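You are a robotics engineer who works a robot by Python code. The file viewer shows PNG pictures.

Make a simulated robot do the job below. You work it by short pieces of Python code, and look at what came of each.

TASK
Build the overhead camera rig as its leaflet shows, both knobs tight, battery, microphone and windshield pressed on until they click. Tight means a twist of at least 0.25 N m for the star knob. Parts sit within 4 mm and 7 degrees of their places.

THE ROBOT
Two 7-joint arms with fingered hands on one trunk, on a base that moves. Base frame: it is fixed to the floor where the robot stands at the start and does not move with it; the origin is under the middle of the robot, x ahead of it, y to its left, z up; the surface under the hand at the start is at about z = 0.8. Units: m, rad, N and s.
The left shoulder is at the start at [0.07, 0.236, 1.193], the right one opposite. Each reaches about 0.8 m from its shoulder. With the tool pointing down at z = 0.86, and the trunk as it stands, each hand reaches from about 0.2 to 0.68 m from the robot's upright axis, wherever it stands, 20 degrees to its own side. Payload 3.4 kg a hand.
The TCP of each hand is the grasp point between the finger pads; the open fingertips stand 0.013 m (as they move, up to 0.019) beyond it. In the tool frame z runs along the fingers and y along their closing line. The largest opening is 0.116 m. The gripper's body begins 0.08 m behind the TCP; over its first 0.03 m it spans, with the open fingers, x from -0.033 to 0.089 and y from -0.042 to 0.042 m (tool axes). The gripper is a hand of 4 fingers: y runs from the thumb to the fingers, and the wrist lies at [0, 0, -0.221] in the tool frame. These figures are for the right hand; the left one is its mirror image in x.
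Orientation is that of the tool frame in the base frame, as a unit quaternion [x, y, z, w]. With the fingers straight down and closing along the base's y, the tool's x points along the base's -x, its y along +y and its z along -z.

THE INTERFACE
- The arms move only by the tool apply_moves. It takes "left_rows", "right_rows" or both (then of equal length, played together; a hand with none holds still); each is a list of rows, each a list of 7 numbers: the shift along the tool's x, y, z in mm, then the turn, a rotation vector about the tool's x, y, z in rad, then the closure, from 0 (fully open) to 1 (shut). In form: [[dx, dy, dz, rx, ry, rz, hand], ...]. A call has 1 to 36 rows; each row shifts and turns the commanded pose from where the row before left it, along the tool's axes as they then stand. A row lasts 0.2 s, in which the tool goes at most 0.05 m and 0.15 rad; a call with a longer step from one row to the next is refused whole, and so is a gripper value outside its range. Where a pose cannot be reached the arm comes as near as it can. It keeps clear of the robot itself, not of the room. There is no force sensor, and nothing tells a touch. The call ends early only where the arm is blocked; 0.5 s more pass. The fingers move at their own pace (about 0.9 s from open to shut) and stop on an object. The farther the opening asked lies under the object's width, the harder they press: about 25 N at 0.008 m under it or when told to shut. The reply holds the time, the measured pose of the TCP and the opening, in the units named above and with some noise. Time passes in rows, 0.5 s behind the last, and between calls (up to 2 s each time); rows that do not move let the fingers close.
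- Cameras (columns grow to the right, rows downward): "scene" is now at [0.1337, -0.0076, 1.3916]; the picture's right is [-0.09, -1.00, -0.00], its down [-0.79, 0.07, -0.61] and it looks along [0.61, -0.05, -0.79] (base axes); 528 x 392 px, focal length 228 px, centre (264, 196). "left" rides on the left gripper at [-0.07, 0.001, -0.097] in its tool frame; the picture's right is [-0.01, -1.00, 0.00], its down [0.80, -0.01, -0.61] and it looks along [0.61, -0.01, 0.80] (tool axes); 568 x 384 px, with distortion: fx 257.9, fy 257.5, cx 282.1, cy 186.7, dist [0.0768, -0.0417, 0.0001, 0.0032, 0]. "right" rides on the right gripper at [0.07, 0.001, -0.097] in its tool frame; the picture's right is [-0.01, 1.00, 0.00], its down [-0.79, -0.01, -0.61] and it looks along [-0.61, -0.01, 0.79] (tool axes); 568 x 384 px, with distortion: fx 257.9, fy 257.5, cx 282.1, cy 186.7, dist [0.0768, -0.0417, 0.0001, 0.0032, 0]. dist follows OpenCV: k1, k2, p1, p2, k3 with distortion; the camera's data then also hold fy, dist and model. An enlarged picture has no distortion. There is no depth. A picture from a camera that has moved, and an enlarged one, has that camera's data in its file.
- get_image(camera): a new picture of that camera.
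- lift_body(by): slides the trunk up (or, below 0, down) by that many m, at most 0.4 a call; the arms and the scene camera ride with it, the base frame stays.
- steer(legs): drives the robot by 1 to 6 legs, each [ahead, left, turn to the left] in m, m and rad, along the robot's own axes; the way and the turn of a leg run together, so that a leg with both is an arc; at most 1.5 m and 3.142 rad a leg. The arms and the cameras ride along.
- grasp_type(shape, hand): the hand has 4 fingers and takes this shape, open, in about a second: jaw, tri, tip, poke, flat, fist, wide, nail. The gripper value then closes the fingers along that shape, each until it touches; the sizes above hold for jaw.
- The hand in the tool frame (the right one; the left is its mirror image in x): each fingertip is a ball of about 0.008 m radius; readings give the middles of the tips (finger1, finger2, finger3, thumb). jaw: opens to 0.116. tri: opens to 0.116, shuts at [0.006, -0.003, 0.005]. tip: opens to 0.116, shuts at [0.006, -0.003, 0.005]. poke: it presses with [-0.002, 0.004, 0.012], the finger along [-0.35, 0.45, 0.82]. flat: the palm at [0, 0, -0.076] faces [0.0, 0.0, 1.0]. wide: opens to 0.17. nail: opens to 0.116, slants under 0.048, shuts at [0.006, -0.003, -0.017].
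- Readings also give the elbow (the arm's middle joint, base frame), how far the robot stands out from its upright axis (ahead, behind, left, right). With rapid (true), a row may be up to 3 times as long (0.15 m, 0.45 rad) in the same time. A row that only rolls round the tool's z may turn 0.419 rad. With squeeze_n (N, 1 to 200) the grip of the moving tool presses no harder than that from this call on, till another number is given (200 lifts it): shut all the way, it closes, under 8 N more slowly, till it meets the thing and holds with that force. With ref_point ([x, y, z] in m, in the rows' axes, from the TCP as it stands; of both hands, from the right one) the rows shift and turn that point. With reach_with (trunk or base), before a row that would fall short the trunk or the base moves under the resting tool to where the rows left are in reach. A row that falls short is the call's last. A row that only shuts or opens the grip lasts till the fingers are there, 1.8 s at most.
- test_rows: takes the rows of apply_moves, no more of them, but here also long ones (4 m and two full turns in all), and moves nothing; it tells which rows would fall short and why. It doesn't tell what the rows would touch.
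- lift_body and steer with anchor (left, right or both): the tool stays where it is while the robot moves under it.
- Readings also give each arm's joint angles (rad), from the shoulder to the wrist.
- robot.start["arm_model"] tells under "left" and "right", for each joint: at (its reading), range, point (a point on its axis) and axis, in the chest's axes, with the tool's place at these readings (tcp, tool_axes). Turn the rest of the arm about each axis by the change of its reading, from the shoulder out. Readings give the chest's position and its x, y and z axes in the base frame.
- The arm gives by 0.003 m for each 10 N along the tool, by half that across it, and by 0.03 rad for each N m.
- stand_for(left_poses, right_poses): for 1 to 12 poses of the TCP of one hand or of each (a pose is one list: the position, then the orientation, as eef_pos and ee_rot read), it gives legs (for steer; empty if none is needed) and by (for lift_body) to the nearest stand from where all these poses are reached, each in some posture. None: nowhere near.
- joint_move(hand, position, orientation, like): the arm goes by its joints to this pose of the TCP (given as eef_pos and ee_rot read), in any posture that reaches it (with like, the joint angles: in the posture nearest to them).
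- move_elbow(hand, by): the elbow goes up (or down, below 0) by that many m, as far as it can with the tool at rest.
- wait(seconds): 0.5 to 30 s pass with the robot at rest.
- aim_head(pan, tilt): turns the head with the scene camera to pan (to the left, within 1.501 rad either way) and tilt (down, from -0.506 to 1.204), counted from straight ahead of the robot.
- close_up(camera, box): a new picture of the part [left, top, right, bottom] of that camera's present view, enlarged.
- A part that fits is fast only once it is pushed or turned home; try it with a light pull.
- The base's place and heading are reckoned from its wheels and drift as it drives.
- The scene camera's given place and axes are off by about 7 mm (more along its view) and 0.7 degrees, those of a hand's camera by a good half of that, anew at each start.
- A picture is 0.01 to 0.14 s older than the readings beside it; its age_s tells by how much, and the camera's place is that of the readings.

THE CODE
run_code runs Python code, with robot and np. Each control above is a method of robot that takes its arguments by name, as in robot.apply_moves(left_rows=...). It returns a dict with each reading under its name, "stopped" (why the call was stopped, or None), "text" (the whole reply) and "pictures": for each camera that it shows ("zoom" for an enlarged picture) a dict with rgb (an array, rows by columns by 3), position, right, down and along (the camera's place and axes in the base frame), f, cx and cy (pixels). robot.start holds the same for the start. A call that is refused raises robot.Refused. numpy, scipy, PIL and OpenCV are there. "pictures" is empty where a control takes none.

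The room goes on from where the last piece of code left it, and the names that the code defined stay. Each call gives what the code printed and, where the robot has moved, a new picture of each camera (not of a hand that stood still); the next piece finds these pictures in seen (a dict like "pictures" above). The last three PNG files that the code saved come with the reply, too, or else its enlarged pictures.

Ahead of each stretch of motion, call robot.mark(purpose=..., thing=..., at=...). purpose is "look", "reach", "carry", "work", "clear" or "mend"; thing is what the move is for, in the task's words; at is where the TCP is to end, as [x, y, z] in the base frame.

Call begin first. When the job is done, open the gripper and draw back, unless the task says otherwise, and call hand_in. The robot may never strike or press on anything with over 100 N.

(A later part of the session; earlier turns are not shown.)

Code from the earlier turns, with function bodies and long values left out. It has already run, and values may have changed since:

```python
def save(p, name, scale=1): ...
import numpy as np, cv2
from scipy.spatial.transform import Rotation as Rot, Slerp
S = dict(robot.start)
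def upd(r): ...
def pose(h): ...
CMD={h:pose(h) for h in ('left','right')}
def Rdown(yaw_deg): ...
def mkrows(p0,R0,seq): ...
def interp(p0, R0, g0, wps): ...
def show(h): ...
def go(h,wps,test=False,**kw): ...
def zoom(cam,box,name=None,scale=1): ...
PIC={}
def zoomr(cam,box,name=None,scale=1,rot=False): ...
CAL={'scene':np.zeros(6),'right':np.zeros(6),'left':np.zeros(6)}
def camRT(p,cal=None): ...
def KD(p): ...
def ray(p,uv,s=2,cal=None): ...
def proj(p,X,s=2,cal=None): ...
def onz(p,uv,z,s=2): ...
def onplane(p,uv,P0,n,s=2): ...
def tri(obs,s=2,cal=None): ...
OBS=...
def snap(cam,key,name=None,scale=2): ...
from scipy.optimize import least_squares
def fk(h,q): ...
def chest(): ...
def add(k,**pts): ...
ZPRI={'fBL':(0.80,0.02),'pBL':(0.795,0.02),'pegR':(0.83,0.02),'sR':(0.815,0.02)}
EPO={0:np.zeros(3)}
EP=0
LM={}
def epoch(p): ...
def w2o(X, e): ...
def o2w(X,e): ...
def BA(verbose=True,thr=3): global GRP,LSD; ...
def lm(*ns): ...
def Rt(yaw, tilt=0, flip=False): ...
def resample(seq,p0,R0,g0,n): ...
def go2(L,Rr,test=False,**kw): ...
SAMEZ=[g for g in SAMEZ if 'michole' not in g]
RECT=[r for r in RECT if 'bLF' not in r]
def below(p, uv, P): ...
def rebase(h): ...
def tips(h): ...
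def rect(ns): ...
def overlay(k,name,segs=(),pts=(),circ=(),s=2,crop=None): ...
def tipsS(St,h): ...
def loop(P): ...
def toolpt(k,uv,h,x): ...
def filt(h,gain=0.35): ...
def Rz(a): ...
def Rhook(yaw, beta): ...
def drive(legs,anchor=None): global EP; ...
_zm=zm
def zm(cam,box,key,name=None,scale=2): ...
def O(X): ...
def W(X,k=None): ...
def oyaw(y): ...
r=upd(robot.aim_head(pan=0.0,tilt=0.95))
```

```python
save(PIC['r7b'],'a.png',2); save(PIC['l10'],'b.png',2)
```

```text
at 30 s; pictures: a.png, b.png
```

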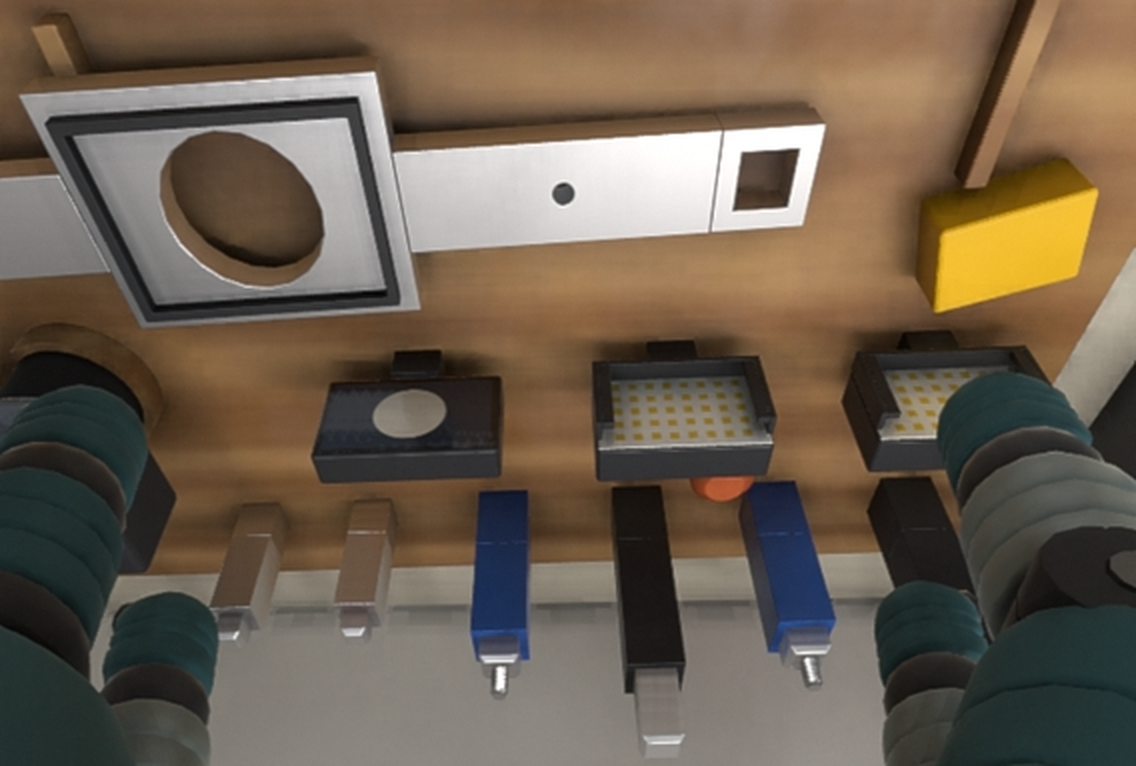

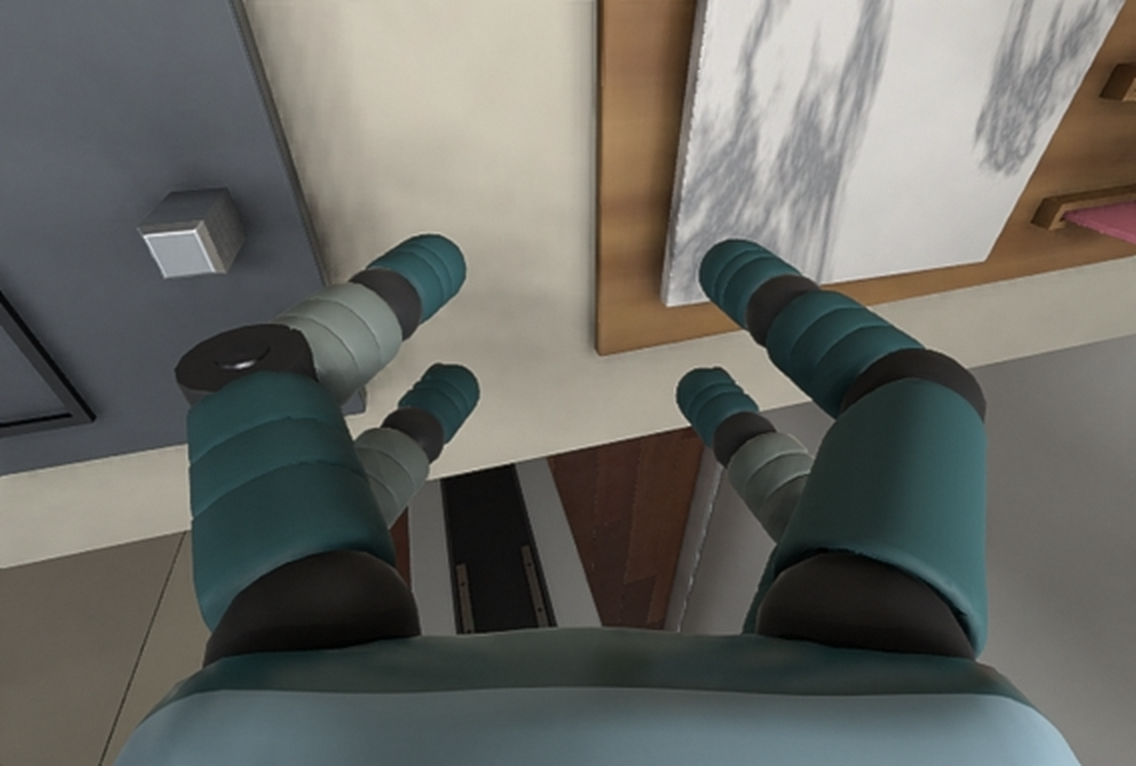

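```python
import time, inspect
GSIG=np.array([.0007]*3+[.0017]*3)
def BA(verbose=True,thr=3.5):
    names=[n for n in OBS if len(OBS[n])>0]; cams=['scene','right','left']
    pics=sorted({k for n in names for k,_ in OBS[n]})
    grp=lambda k: PIC[k].get('grp',k)
    grps=sorted({grp(k) for k in pics}); used={epoch(PIC[k]) for k in pics}; eps=[e for e in sorted(EPO) if e!=0 and e in used]
    X0=[]
    for n in names:
        if n in LM: X0.append(LM[n]); continue
        cs=np.array([PIC[k]['position'] for k,_ in OBS[n]]); k0=OBS[n][0][0]
        X0.append(W(tri(OBS[n])[0] if np.ptp(cs,axis=0).max()>0.05 else onz(PIC[k0],OBS[n][0][1],ZPRI.get(n,(0.85,))[0]),k0))
    nC,nG,nE=18,6*len(grps),3*len(eps); o3=nC+nG+nE
    x=np.r_[np.concatenate([CAL[c] for c in cams]),np.concatenate([GRP.get(g,np.zeros(6)) for g in grps]),np.concatenate([EPO[e] for e in eps]+[np.zeros(0)]),np.ravel(X0)]
    idx={n:i for i,n in enumerate(names)}; N=len(x)
    per={k:(np.array([idx[n] for n in names for kk,_ in OBS[n] if kk==k]),np.array([uv for n in names for kk,uv in OBS[n] if kk==k],float)) for k in pics}
    def struct(X):
        out=[]
        for gz in SAMEZ:
            ii=[idx[n] for n in gz if n in idx]
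            if len(ii)>1: out.append((X[ii,2]-X[ii,2].mean())/0.0002)
        for rc in RECT:
            if all(n in idx for n in rc):
                a,b,c,d=[X[idx[n]] for n in rc]
                out.append((a+c-b-d)[:2]/0.0003); out.append([(np.linalg.norm(a-c)-np.linalg.norm(b-d))/0.0003])
        for n,(z,s) in ZPRI.items():
            if n in idx: out.append([(X[idx[n],2]-z)/s])
        out.append((X[:,2]-0.85)/0.3)
        return np.concatenate(out)
    sig=np.r_[[.004,.004,.007,.008,.008,.008],[.0025,.0025,.004,.005,.005,.005]*2,np.tile(GSIG,len(grps)),[.03,.03,.05]*len(eps)]
    h=1e-6
    for it in range(8):
        H=np.zeros((N,N)); g=np.zeros(N); X=x[o3:].reshape(-1,3); D={}
        for k in pics:
            p=PIC[k]; ii,uv=per[k]; ci=6*cams.index(p['cam']); gi=nC+6*grps.index(grp(k)); e=epoch(p)
            ei=nC+nG+3*eps.index(e) if e else None; E=x[ei:ei+3] if e else np.zeros(3); c=x[ci:ci+6]+x[gi:gi+6]
            f=lambda c,E,Xk: (proj(p,w2o(Xk,E),2,{p['cam']:c})-uv).ravel()
            r=f(c,E,X[ii]); D[k]=(ii,r.reshape(-1,2)); J=np.zeros((len(r),N))
            for j in range(6): J[:,ci+j]=J[:,gi+j]=(f(c+h*np.eye(6)[j],E,X[ii])-r)/h
            for j in range(3):
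                if e: J[:,ei+j]=(f(c,E+h*np.eye(3)[j],X[ii])-r)/h
                J[np.arange(len(r)),o3+3*np.repeat(ii,2)+j]=(f(c,E,X[ii]+h*np.eye(3)[j])-r)/h
            s=p.get('sig',1.5); w=1/s**2/np.sqrt(1+(r/s/2)**2)
            H+=J.T@(J*w[:,None]); g+=J.T@(w*r)
        r=struct(X); J=np.array([(struct((x[o3:]+h*np.eye(N-o3)[j]).reshape(-1,3))-r)/h for j in range(N-o3)]).T
        H[o3:,o3:]+=J.T@J; g[o3:]+=J.T@r
        H[np.arange(o3),np.arange(o3)]+=1/sig**2; g[:o3]+=x[:o3]/sig**2
        dx=-np.linalg.solve(H+1e-3*np.eye(N),g); x=x+dx
        if np.abs(dx).max()<2e-5: break
    sd=np.sqrt(np.diag(np.linalg.inv(H+1e-3*np.eye(N))))
    for i,c in enumerate(cams): CAL[c]=x[6*i:6*i+6].copy()
    for i,gk in enumerate(grps): GRP[gk]=x[nC+6*i:nC+6*i+6].copy()
    for i,e in enumerate(eps): EPO[e]=x[nC+nG+3*i:nC+nG+3*i+3].copy()
    for n in names: LM[n]=x[o3+3*idx[n]:o3+3*idx[n]+3].copy(); LSD[n]=sd[o3+3*idx[n]:o3+3*idx[n]+3]
    if verbose:
        for i,c in enumerate(cams): print(c,(CAL[c][:3]*1000).round(1),np.degrees(CAL[c][3:]).round(2),'sd',(sd[6*i:6*i+3]*1000).round(1),np.degrees(sd[6*i+3:6*i+6]).round(2))
        if eps: e=eps[-1]; print('epoch',e,(EPO[e][:2]*1000).round(1),np.degrees(EPO[e][2]).round(2))
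        al=np.concatenate([r.ravel() for _,r in D.values()]); print('rms',al.std().round(2),'n',len(al))
        for k,(ii,r) in D.items():
            for i,rr in zip(ii,r):
                if np.abs(rr).max()>thr: print('  big',k,names[i],rr.round(1))
add('s7s',iBL=(159,250),iBR=(725,283),iFR=(816,622),iFL=(174,582),tFL=(86,726),michole=(659,123),bLF=(432,161),bLB=(418,91),cFL=(842,210),cBL=(783,46))
add('s7p',fBL=(356,288),fBR=(800,312),fFR=(743,589),fFL=(239,559),pFR=(989,664),pegR=(940,395),pegL=(112,348),sR=(824,205),sL=(366,179))
add('r7',standA_tl=(262,461),standA_tr=(201,463),standB_tl=(80,467),blueB_tl=(487,498),blueB_tr=(402,500),blueB_bl=(485,295),blueB_br=(415,297),blackB_tl=(716,547),blackB_tr=(630,550),blueA_tl=(935,485),blueA_tr=(852,488),blueA_bl=(876,281),mon_foot_l=(359,90),mon_foot_r=(291,92),lampB_footl=(729,75),lampB_footr=(660,77),mon_tl=(446,237),mon_tr=(170,245),cBL=(327,30))
add('r7b',cFR=(20,95),cFL=(377,70),cBL=(420,309),cBR=(141,327),michole=(563,194),bLF=(825,124),bLB=(803,225))
add('l10',fFR=(96,420),tFL=(603,355),iFL=(667,306),iFR=(986,261),pegR=(183,255))
SAMEZ[2]+=['iBL','iBR','iFR','iFL']; RECT.append(['iFL','iFR','iBR','iBL'])
t0=time.time(); BA(); print(time.time()-t0)
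G,gy,a,b=rect(['iFL','iFR','iBR','iBL']); print(G,gy,a,b)
F,fy,a,b=rect(['fFL','fFR','fBR','fBL']); print(F,fy,a,b)
lm('pegR','pegL','sR','sL','tFL','pBR','white_tl','standA_tl','standB_tl')
```

```text
scene [ 2.7 -0.9  6.6] [0.25 0.64 0.11] sd [1.2 1.4 1.3] [0.11 0.1  0.09]
right [-1.5  1.1  4.8] [ 0.06 -0.09  0.42] sd [1.2 1.3 1.3] [0.12 0.13 0.1 ]
left [-1.2  1.7 -4.8] [-0.14 -0.08 -0.34] sd [0.8 1.1 1.4] [0.14 0.11 0.1 ]
epoch 1 [ 0.3 -0.6] 0.04
rms 0.87 n 418
  big t2 standA_tl [3.7 2.6]
0.40653133392333984
[ 0.4847 -0.0774  0.8295] -4.428172574339633 0.1293507864697899 0.2001286294348111
[0.5035 0.3844 0.8197] -4.06981628672967 0.14133099060918666 0.21261485203277605
pegR [0.5003 0.2036 0.8511] [0.8 0.8 1.8]
pegL [0.527  0.5639 0.8511] [1.3 1.6 1.8]
sR [0.6166 0.264  0.8383] [0.9 0.9 1.9]
sL [0.6338 0.4873 0.8383] [1.3 1.3 1.9]
tFL [0.389  0.0562 0.8077] [0.8 0.7 1.9]
pBR [0.6428 0.1639 0.8147] [1.  0.9 1.9]
white_tl [ 0.4933 -0.2378  0.8635] [0.9 1.1 1.8]
standA_tl [ 0.7748 -0.2832  0.8776] [1.4 1.3 1.9]
standB_tl [ 0.7719 -0.3431  0.8776] [1.5 1.5 1.9]
at 30 s; pictures: none, as the robot has not moved
```

```python
TIPO={'left':np.array([0,0.0352,0.0053]),'right':np.array([0,-0.0355,0.005])}
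def hook(h,C,yaw,gap,beta=16,dz=0):
    sg=1 if h=='left' else -1
    R=Rhook(oyaw(yaw),-sg*beta); tip=O(np.array(C)+Rz(yaw)@np.array([0,sg*(0.1+0.0075+gap),dz]))
    return dict(p=tip-R@TIPO[h],R=R)
Cg=np.array([G[0],G[1],0.8243]); Cf=np.array([F[0],F[1],0.8243])
L=[hook('left',Cg,gy,0.012,dz=0.05),dict(hook('left',Cg,gy,0.004),n=3)]
Rr=[dict(hook('right',Cg,gy,0.006,dz=0.07),g=0.526),dict(hook('right',Cg,gy,0.004),n=3)]
go2(L+[hook('left',Cg,gy,-0.005),hook('left',Cg,gy,-0.005,dz=0.055),hook('left',Cf,fy,-0.005,dz=0.055),hook('left',Cf,fy,-0.005)],Rr+[hook('right',Cg,gy,-0.005),hook('right',Cg,gy,-0.005,dz=0.055),hook('right',Cf,fy,-0.005,dz=0.055),hook('right',Cf,fy,-0.005)],test=True)
robot.mark(purpose='mend',thing='stage board',at=list(L[-1]['p']))
r=go2([dict(L[0],n=5)],[dict(Rr[0],n=5)],squeeze_n=200)
filt('left',0.5); filt('right',0.5); print(S['right_fingertips'])
zm('scene',[280,150,430,262],'s8','a.png')
```

```text
23 every row is in reach
left fingertips at the last pose, as now bent (base frame): [[0.529, 0.484, 0.825], [0.491, 0.487, 0.825], [0.486, 0.42, 0.844], [0.524, 0.417, 0.844]]
right fingertips at the last pose, as now bent (base frame): [[0.484, 0.382, 0.853], [0.522, 0.379, 0.853], [0.513, 0.253, 0.817], [0.475, 0.255, 0.816]]
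left pos [0.4895 0.0079 0.8897] err mm [-1.7 -1.8  0.6] rot err deg [ 0.24 -0.03  0.19] w 0.0545 q [1.323, -0.072, -1.538, 1.148, -1.702, 1.262, -0.442]
right pos [ 0.4776 -0.1583  0.9092] err mm [-0.5 -0.6  0.3] rot err deg [-0.   -0.04 -0.17] w 0.054 q [0.963, 1.295, -1.084, 1.819, -1.513, 1.361, 2.108]
[[0.0189, 0.0347, 0.0057], [-0.0191, 0.0348, 0.0046], [-0.0191, -0.0356, 0.0045], [0.0188, -0.0349, 0.0054]]
at 33 s; pictures: scene, right, left, a.png
```

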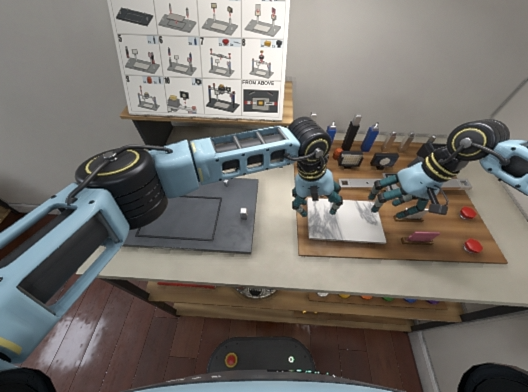

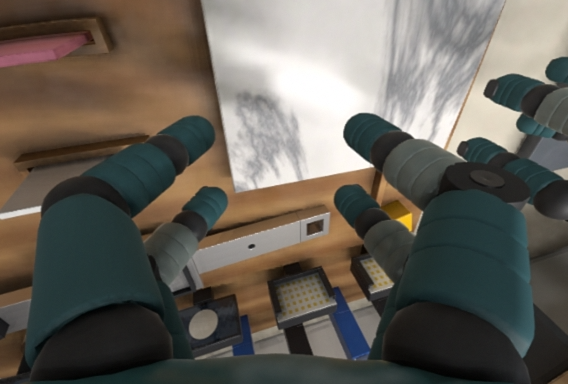

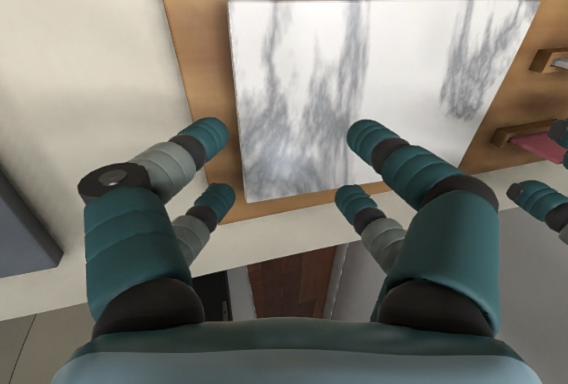

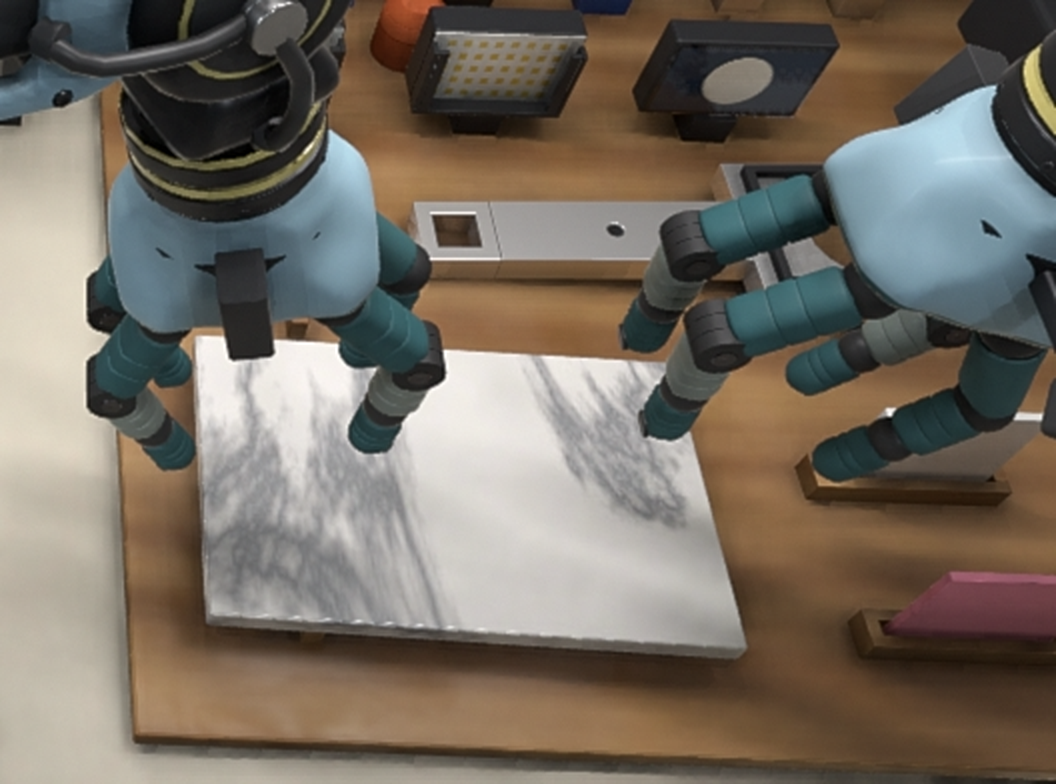

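```python
r=go2([dict(hook('left',Cg,gy,0.004),n=3),dict(hook('left',Cg,gy,-0.005),n=3)],[dict(hook('right',Cg,gy,0.004),n=3),dict(hook('right',Cg,gy,-0.005),n=3)])
print(S['left_fingertips'],S['right_fingertips']); print(tips('left')); print(tips('right'))
zm('scene',[285,170,415,266],'s9','a.png')
```

```text
left pos [ 0.4901 -0.006   0.8381] err mm [ 0.2  1.3 -1. ] rot err deg [0.47 0.06 0.06] w 0.0566 q [1.241, -0.175, -1.588, 0.969, -1.731, 1.18, -0.513]
right pos [ 0.4787 -0.1469  0.8397] err mm [-0.3 -0.2  0.8] rot err deg [-0.36 -0.13 -0.29] w 0.0566 q [0.86, 1.211, -1.147, 1.744, -1.609, 1.22, 2.091]
[[-0.0196, 0.0391, 0.0036], [0.0188, 0.0394, 0.0041], [0.019, -0.0352, 0.0046], [-0.0179, -0.0348, 0.0053]] [[0.0185, 0.0343, 0.0044], [-0.0193, 0.0333, 0.0048], [-0.0203, -0.0379, 0.0052], [0.019, -0.038, 0.0048]]
[[ 0.5124  0.0291  0.8241]
 [ 0.4742  0.0322  0.8236]
 [ 0.4685 -0.0396  0.8431]
 [ 0.5053 -0.0422  0.8423]]
[[ 0.4631 -0.1113  0.8447]
 [ 0.5007 -0.1153  0.8441]
 [ 0.4961 -0.1836  0.8245]
 [ 0.4569 -0.1805  0.8248]]
at 35 s; pictures: scene, right, left, a.png
```

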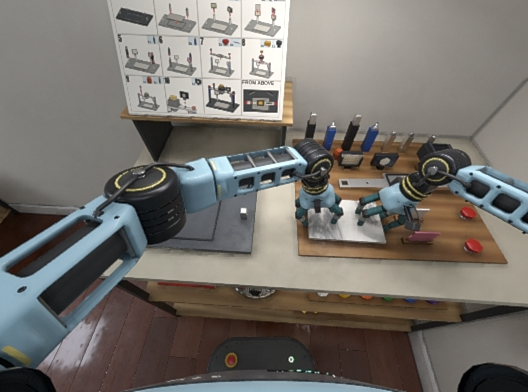

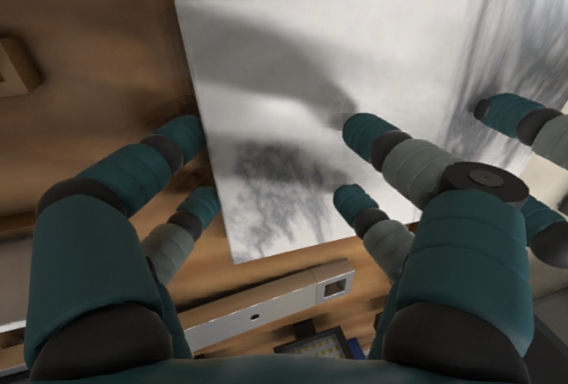

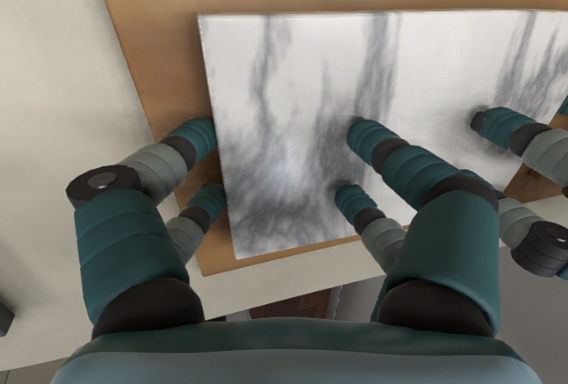

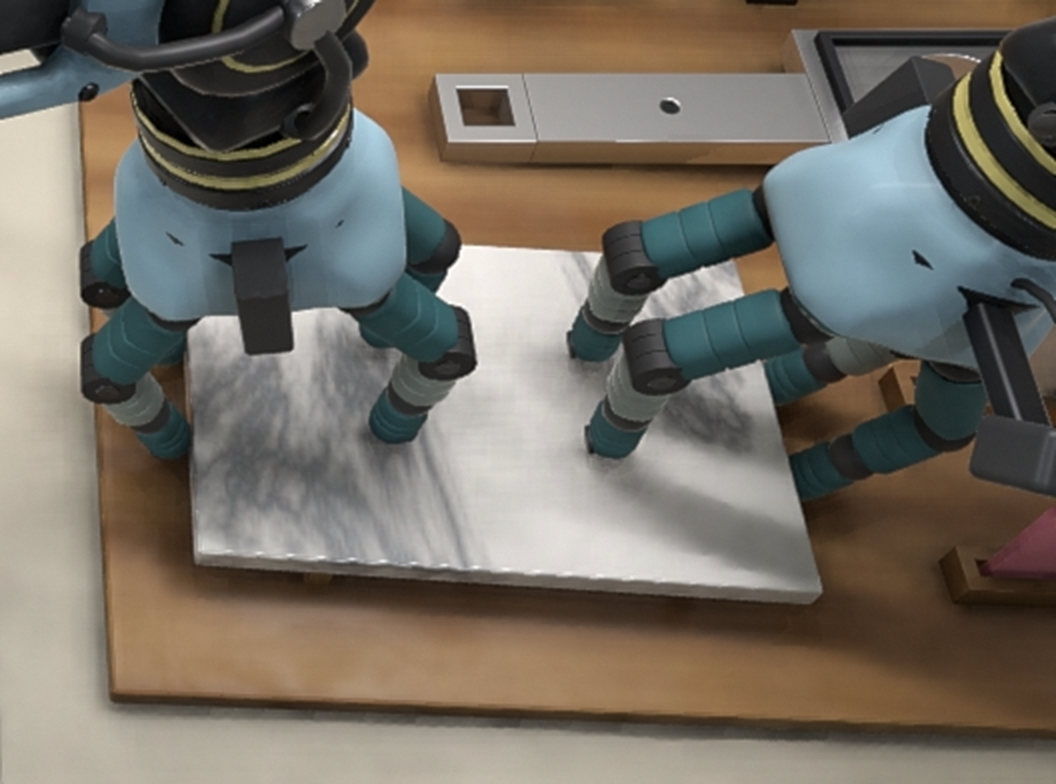

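```python
r=go2([dict(hook('left',Cg,gy,-0.012),n=3)],[dict(hook('right',Cg,gy,-0.012),n=3)])
print(S['left_fingertips'],S['right_fingertips']); print(tips('left')[:2]); print(tips('right')[2:])
tl,tr=tips('left')[:2].mean(0),tips('right')[2:].mean(0)
if abs(tl[2]-0.824)<0.003 and abs(tr[2]-0.824)<0.003:
    robot.mark(purpose='carry',thing='stage board',at=list(hook('left',Cf,fy,-0.012)['p']))
    r=go2([dict(hook('left',Cg,gy,-0.012,dz=0.015),n=3)],[dict(hook('right',Cg,gy,-0.012,dz=0.015),n=3)])
    print(S['left_fingertips'],S['right_fingertips']); print(tips('left')[:2]); print(tips('right')[2:])
zm('scene',[285,170,415,266],'s10','a.png')
```

```text
left pos [ 0.4908 -0.0082  0.838 ] err mm [ 1.5  6.  -1.1] rot err deg [ 1.16 -0.07  0.19] w 0.0587 q [1.244, -0.197, -1.592, 0.939, -1.731, 1.19, -0.513]
right pos [ 0.4782 -0.1473  0.8383] err mm [-1.3 -7.6 -0.6] rot err deg [-1.05  0.14 -0.37] w 0.0477 q [0.864, 1.204, -1.15, 1.745, -1.625, 1.229, 2.108]
[[-0.0193, 0.0407, 0.0047], [0.0189, 0.0412, 0.0053], [0.019, -0.0352, 0.0046], [-0.0179, -0.0348, 0.0053]] [[0.0188, 0.0166, 0.0009], [-0.0192, 0.016, 0.0], [-0.0188, -0.0363, 0.0041], [0.0191, -0.0365, 0.0037]]
[[0.5129 0.0284 0.823 ]
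 [0.4748 0.0316 0.8223]]
[[ 0.494  -0.1828  0.825 ]
 [ 0.4563 -0.1799  0.8253]]
left pos [ 0.4925 -0.0062  0.8511] err mm [ 3.2  8.  -3. ] rot err deg [1.06 0.05 0.18] w 0.0589 q [1.267, -0.176, -1.578, 0.977, -1.723, 1.21, -0.499]
right pos [ 0.4798 -0.1472  0.8532] err mm [ 0.3 -7.5 -0.7] rot err deg [-1.16  0.16 -0.49] w 0.0404 q [0.881, 1.225, -1.133, 1.773, -1.611, 1.258, 2.122]
[[-0.0193, 0.0407, 0.0047], [0.0187, 0.0417, 0.0048], [0.019, -0.0352, 0.0046], [-0.0179, -0.0348, 0.0053]] [[0.0194, 0.011, -0.0018], [-0.0189, 0.0096, -0.0009], [-0.0186, -0.0321, 0.0041], [0.0187, -0.0322, 0.0036]]
[[0.5146 0.0304 0.836 ]
 [0.4767 0.0341 0.8357]]
[[ 0.4957 -0.1787  0.841 ]
 [ 0.4585 -0.1757  0.8415]]
at 38 s; pictures: scene, right, left, a.png
```

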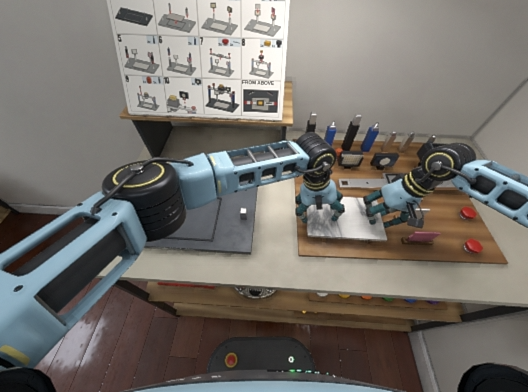

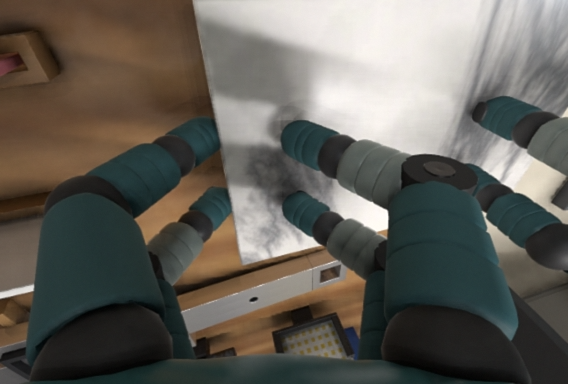

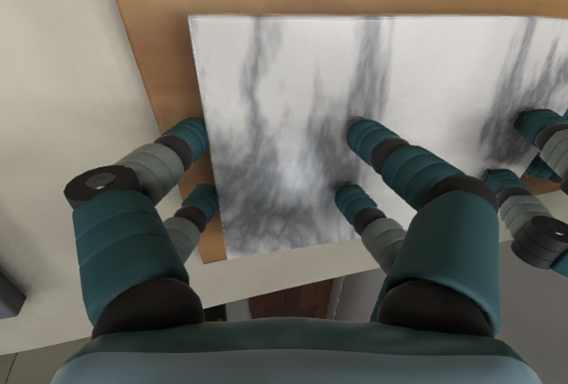

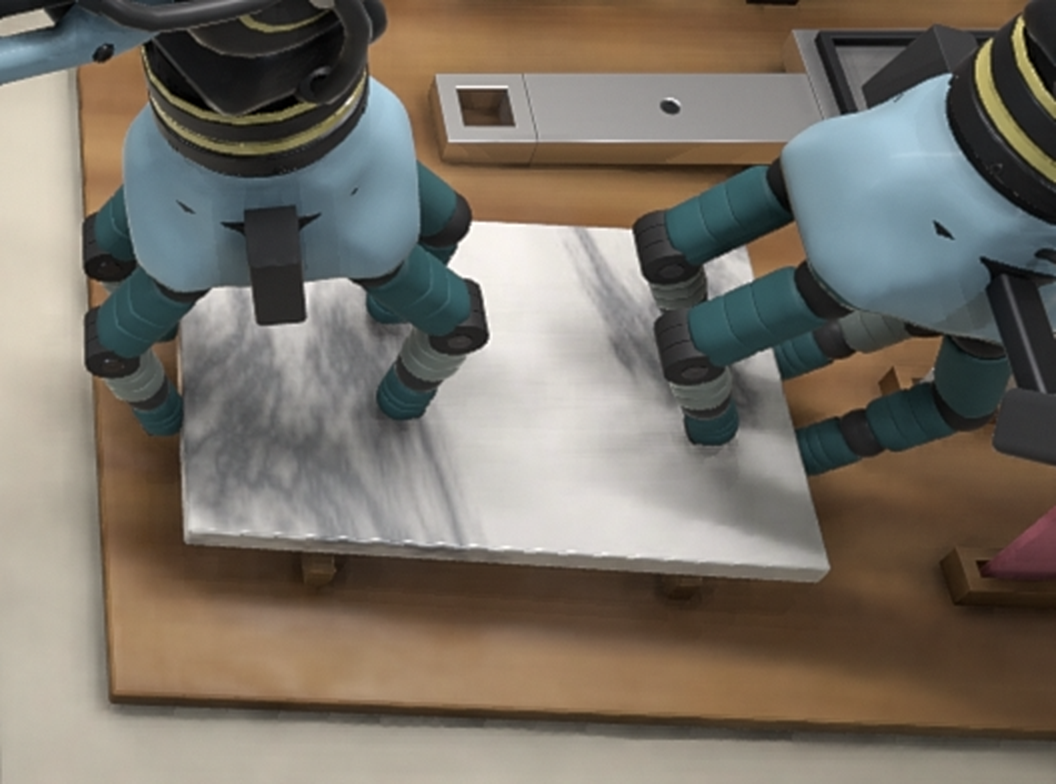

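```python
def path2(pts,n):
    # pts: list of (C,yaw,dz); smooth, eased path through them
    P=np.array([np.r_[np.array(C)+[0,0,dz],y] for C,y,dz in pts]); s=np.r_[0,np.cumsum(np.linalg.norm(np.diff(P[:,:3],axis=0),axis=1))]
    t=np.linspace(0,1,n+1)[1:]; u=(0.75*(3*t**2-2*t**3)+0.25*t)*s[-1]
    return np.array([np.interp(u,s,P[:,j]) for j in range(4)]).T
dF=(Cf-Cg)/np.linalg.norm(Cf-Cg)
Q=path2([(Cg,gy,0.015),(Cg+dF*0.015,gy,0.045),(Cg+dF*0.05,gy,0.058),(Cf-dF*0.04,fy,0.055),(Cf-dF*0.008,fy,0.045),(Cf,fy,0.025)],20)
GAP=-0.011
r=go2([hook('left',q[:3],q[3],GAP) for q in Q],[hook('right',q[:3],q[3],GAP) for q in Q])
print(S['left_fingertips'],S['right_fingertips']); print(tips('left')[:2]); print(tips('right')[2:])
zm('left',[100,0,468,300],'l11','a.png'); zm('right',[100,0,468,320],'r11','b.png'); zm('scene',[110,160,250,264],'s11','c.png')
```

```text
left pos [0.5092 0.4598 0.8611] err mm [ 1.1 11.3 -3. ] rot err deg [ 0.94 -0.11  0.31] w 0.0558 q [1.187, 1.129, -1.435, 1.613, -1.494, 1.265, -1.211]
right pos [0.5011 0.3155 0.8621] err mm [ 2.1 -5.5 -1.8] rot err deg [-1.06 -0.07 -0.07] w 0.0411 q [1.15, -0.141, -1.374, 1.058, -1.972, 1.33, 2.784]
[[-0.0193, 0.0374, 0.005], [0.0188, 0.0373, 0.0046], [0.019, -0.0352, 0.0046], [-0.0179, -0.0348, 0.0053]] [[0.0199, 0.0072, -0.0014], [-0.0192, 0.0062, -0.0022], [-0.0186, -0.0321, 0.0041], [0.0196, -0.032, 0.0046]]
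[[0.5308 0.4933 0.8466]
 [0.4928 0.4958 0.847 ]]
[[0.5175 0.2843 0.8499]
 [0.4794 0.2873 0.8493]]
at 42 s; pictures: scene, right, left, a.png, b.png, c.png
```

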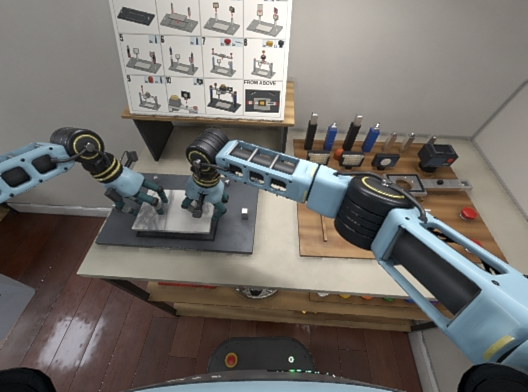

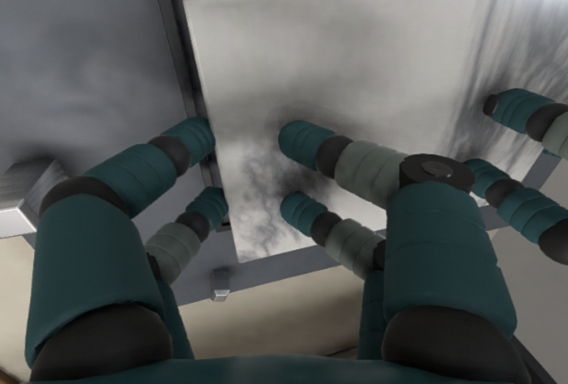

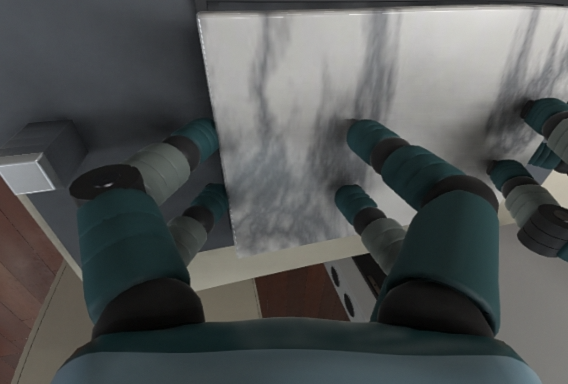

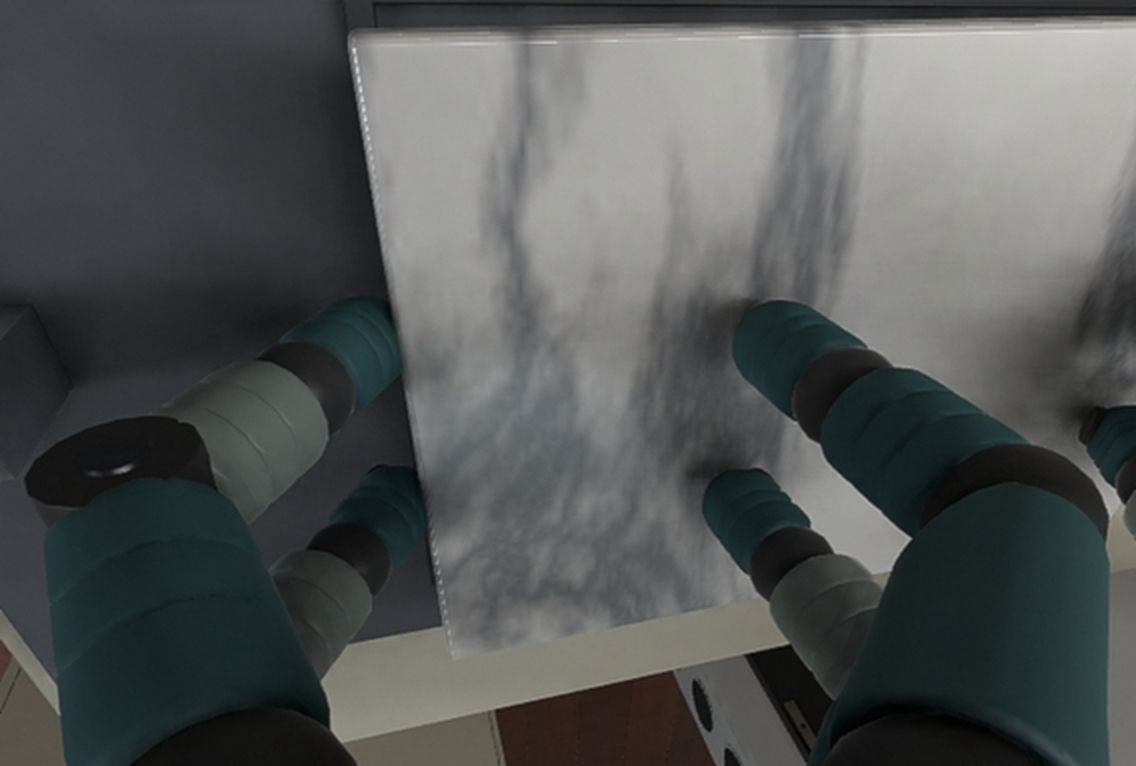

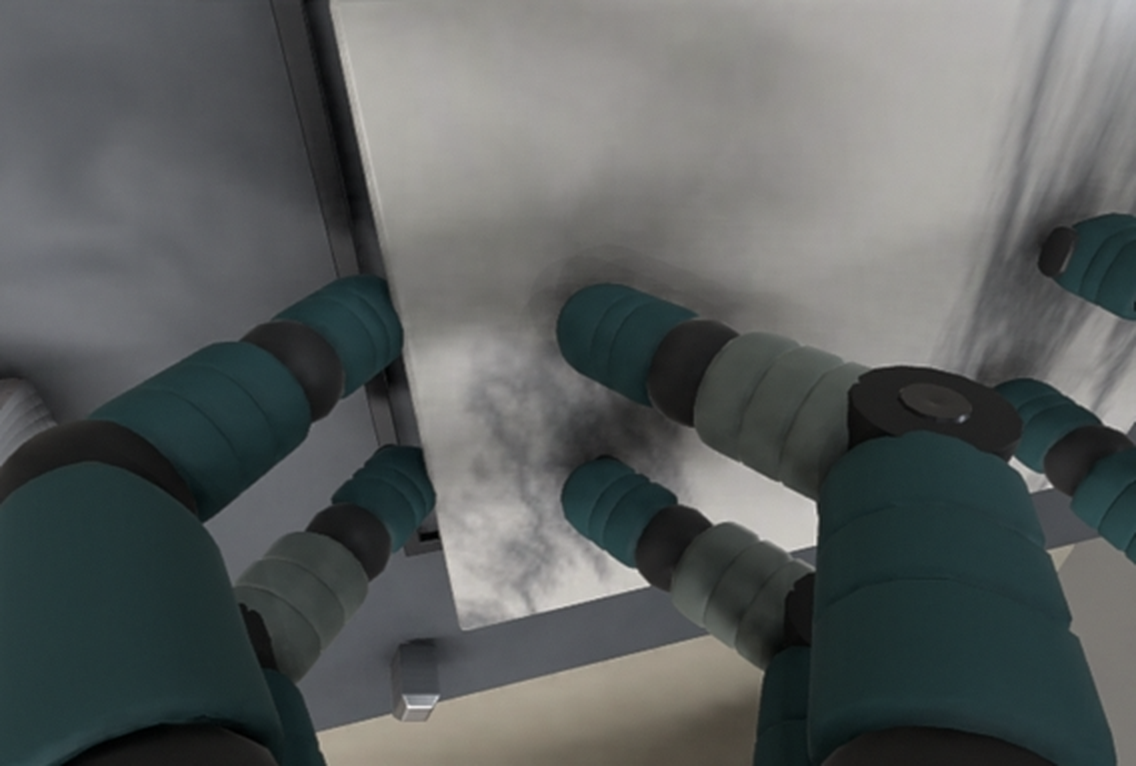

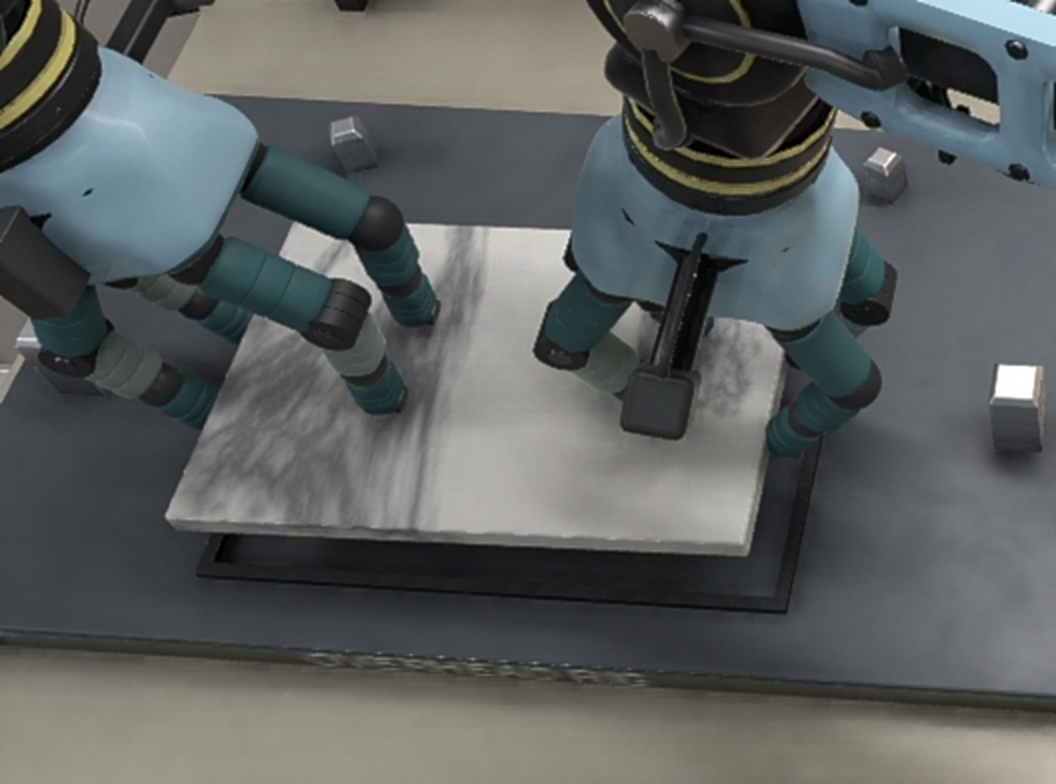

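```python
def calk(k):
    p=PIC[k]; return {p['cam']:CAL[p['cam']]+GRP.get(p.get('grp',k),np.zeros(6))}
def projw(k,X,s=2): return proj(PIC[k],w2o(np.array(X,float),EPO[epoch(PIC[k])]),s,calk(k))
def rayw(k,uv):
    c,d=ray(PIC[k],uv,2,calk(k)); e=EPO[epoch(PIC[k])]; return o2w(c,e)[0], Rz(np.degrees(e[2]))@d
def onzw(k,uv,z):
    c,d=rayw(k,uv); return c+d*(z-c[2])/d[2]
def onplw(k,uv,P0,n):
    c,d=rayw(k,uv); n=np.array(n,float); return c+d*((np.array(P0)-c)@n)/(d@n)
def triw(obs):
    A=np.zeros((3,3));b=np.zeros(3);rs=[]
    for k,uv in obs:
        c,d=rayw(k,uv); M=np.eye(3)-np.outer(d,d); A+=M;b+=M@c; rs.append((c,M))
    X=np.linalg.solve(A,b); return X,[float(round(1000*np.linalg.norm(M@(X-c)),1)) for c,M in rs]
def Rof(x): return Rot.from_euler('xy',x[3:5],degrees=True).as_matrix()@Rz(x[5])   # x = pos, tilt about X, tilt about Y, yaw (deg)
def fit(obs,x0,sig=(.01,.01,.01,3,3,5),verbose=True):
    # obs: (pic, uv, point) or (pic, uv, point_a, point_b) for a pixel on an edge; points in the part's frame (m)
    x0=np.array(x0,float); sig=np.array(sig,float)
    def res(z,det=False):
        x=x0+z*sig; R=Rof(x); out=[]
        for o in obs:
            k,uv=o[0],np.array(o[1],float); P=np.array(o[2:],float)@R.T+x[:3]; q=projw(k,P)
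            p=PIC[k]; dist=np.linalg.norm(P[0]-p['position']); s=np.hypot(1.5,0.0003*2*p['f']/dist)
            if len(P)==1: r=q[0]-uv
            else: t=(q[1]-q[0])/np.linalg.norm(q[1]-q[0]); d=uv-q[0]; r=np.array([t[0]*d[1]-t[1]*d[0]])
            out.append(r if det else r/s)
        return out if det else np.concatenate(out+[z])
    sol=least_squares(res,np.zeros(6)); x=x0+sol.x*sig; sd=np.sqrt(np.diag(np.linalg.inv(sol.jac.T@sol.jac)))*sig
    if verbose:
        print('pos',x[:3],'tilt x,y, yaw',x[3:].round(2),'sd',(sd[:3]*1000).round(1),sd[3:].round(2))
        print('  res',[(o[0],r.round(0).tolist()) for o,r in zip(obs,res(sol.x,True))])
    return x
add('r11',sR=(416,703),fBR=(408,556)); add('s11',fFL=(196,573),fFR=(788,609),pegR=(1018,381),sR=(881,158),sL=(342,124))
BA(False)
a,b=0.0648,0.1
m=dict(FL=(-a,b,0),FR=(-a,-b,0),BL=(a,b,0),BR=(a,-b,0))
obs=[('l11',(349,30),m['BL']),('l11',(452,661),m['FL']),('l11',(1130,17),m['BL'],m['BR']),('r11',(461,630),m['BR']),('r11',(338,0),m['BR'],m['FR']),('r11',(815,546),m['BR'],m['BL']),('s11',(165,515),m['FL']),('s11',(748,543),m['FR']),('s11',(292,223),m['BL'])]
x=fit(obs,[F[0],F[1],0.853,0,0,fy]); F,fy,_,_=rect(['fFL','fFR','fBR','fBL']); print(F,fy,(x[:3]-F)*1000)
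```

```text
pos [0.5055 0.3899 0.8519] tilt x,y, yaw [-0.38  0.22 -3.28] sd [0.2 0.1 0.3] [0.23 0.31 0.1 ]
  res [('l11', [-1.0, 2.0]), ('l11', [-2.0, -1.0]), ('l11', [-2.0]), ('r11', [3.0, -1.0]), ('r11', [3.0]), ('r11', [2.0]), ('s11', [0.0, 1.0]), ('s11', [-4.0, -2.0]), ('s11', [3.0, -6.0])]
[0.5034 0.3844 0.8195] -4.01598226511591 [ 2.0112  5.4489 32.4165]
at 42 s; pictures: none, as the robot has not moved
```

```python
def rigid(h,c0,c1,dyaw,dz=0):
    p,R=CMD[h]; Q=Rz(dyaw); return dict(p=O(c1)+Q@(p-O(c0))+[0,0,dz],R=Q@R)
c0=x[:3].copy(); c1=np.array([F[0],F[1],c0[2]]); dy=fy-x[5]
r=go2([dict(rigid('left',c0,c1,dy,-0.010),n=2),dict(rigid('left',c0,c1,dy,-0.019),n=2)],[dict(rigid('right',c0,c1,dy,-0.011),n=2),dict(rigid('right',c0,c1,dy,-0.0205),n=2)])
print(tips('left')[:2]); print(tips('right')[2:])
zm('left',[140,0,400,280],'l12','a.png'); zm('right',[140,0,400,300],'r12','b.png'); zm('scene',[122,180,232,262],'s12','c.png')
```

```text
left pos [0.5095 0.4529 0.8453] err mm [2.6 9.9 0.2] rot err deg [ 1.05 -0.13  0.12] w 0.0558 q [1.162, 1.101, -1.447, 1.597, -1.517, 1.234, -1.213]
right pos [0.4966 0.3132 0.8425] err mm [ 0.5 -2.4 -0.9] rot err deg [-1.05  0.1   0.34] w 0.0494 q [1.117, -0.131, -1.395, 1.058, -1.99, 1.293, 2.791]
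[[0.5316 0.486  0.8308]
 [0.4937 0.4892 0.8312]]
[[0.5127 0.2765 0.8292]
 [0.4749 0.2797 0.8295]]
at 44 s; pictures: scene, right, left, a.png, b.png, c.png
```

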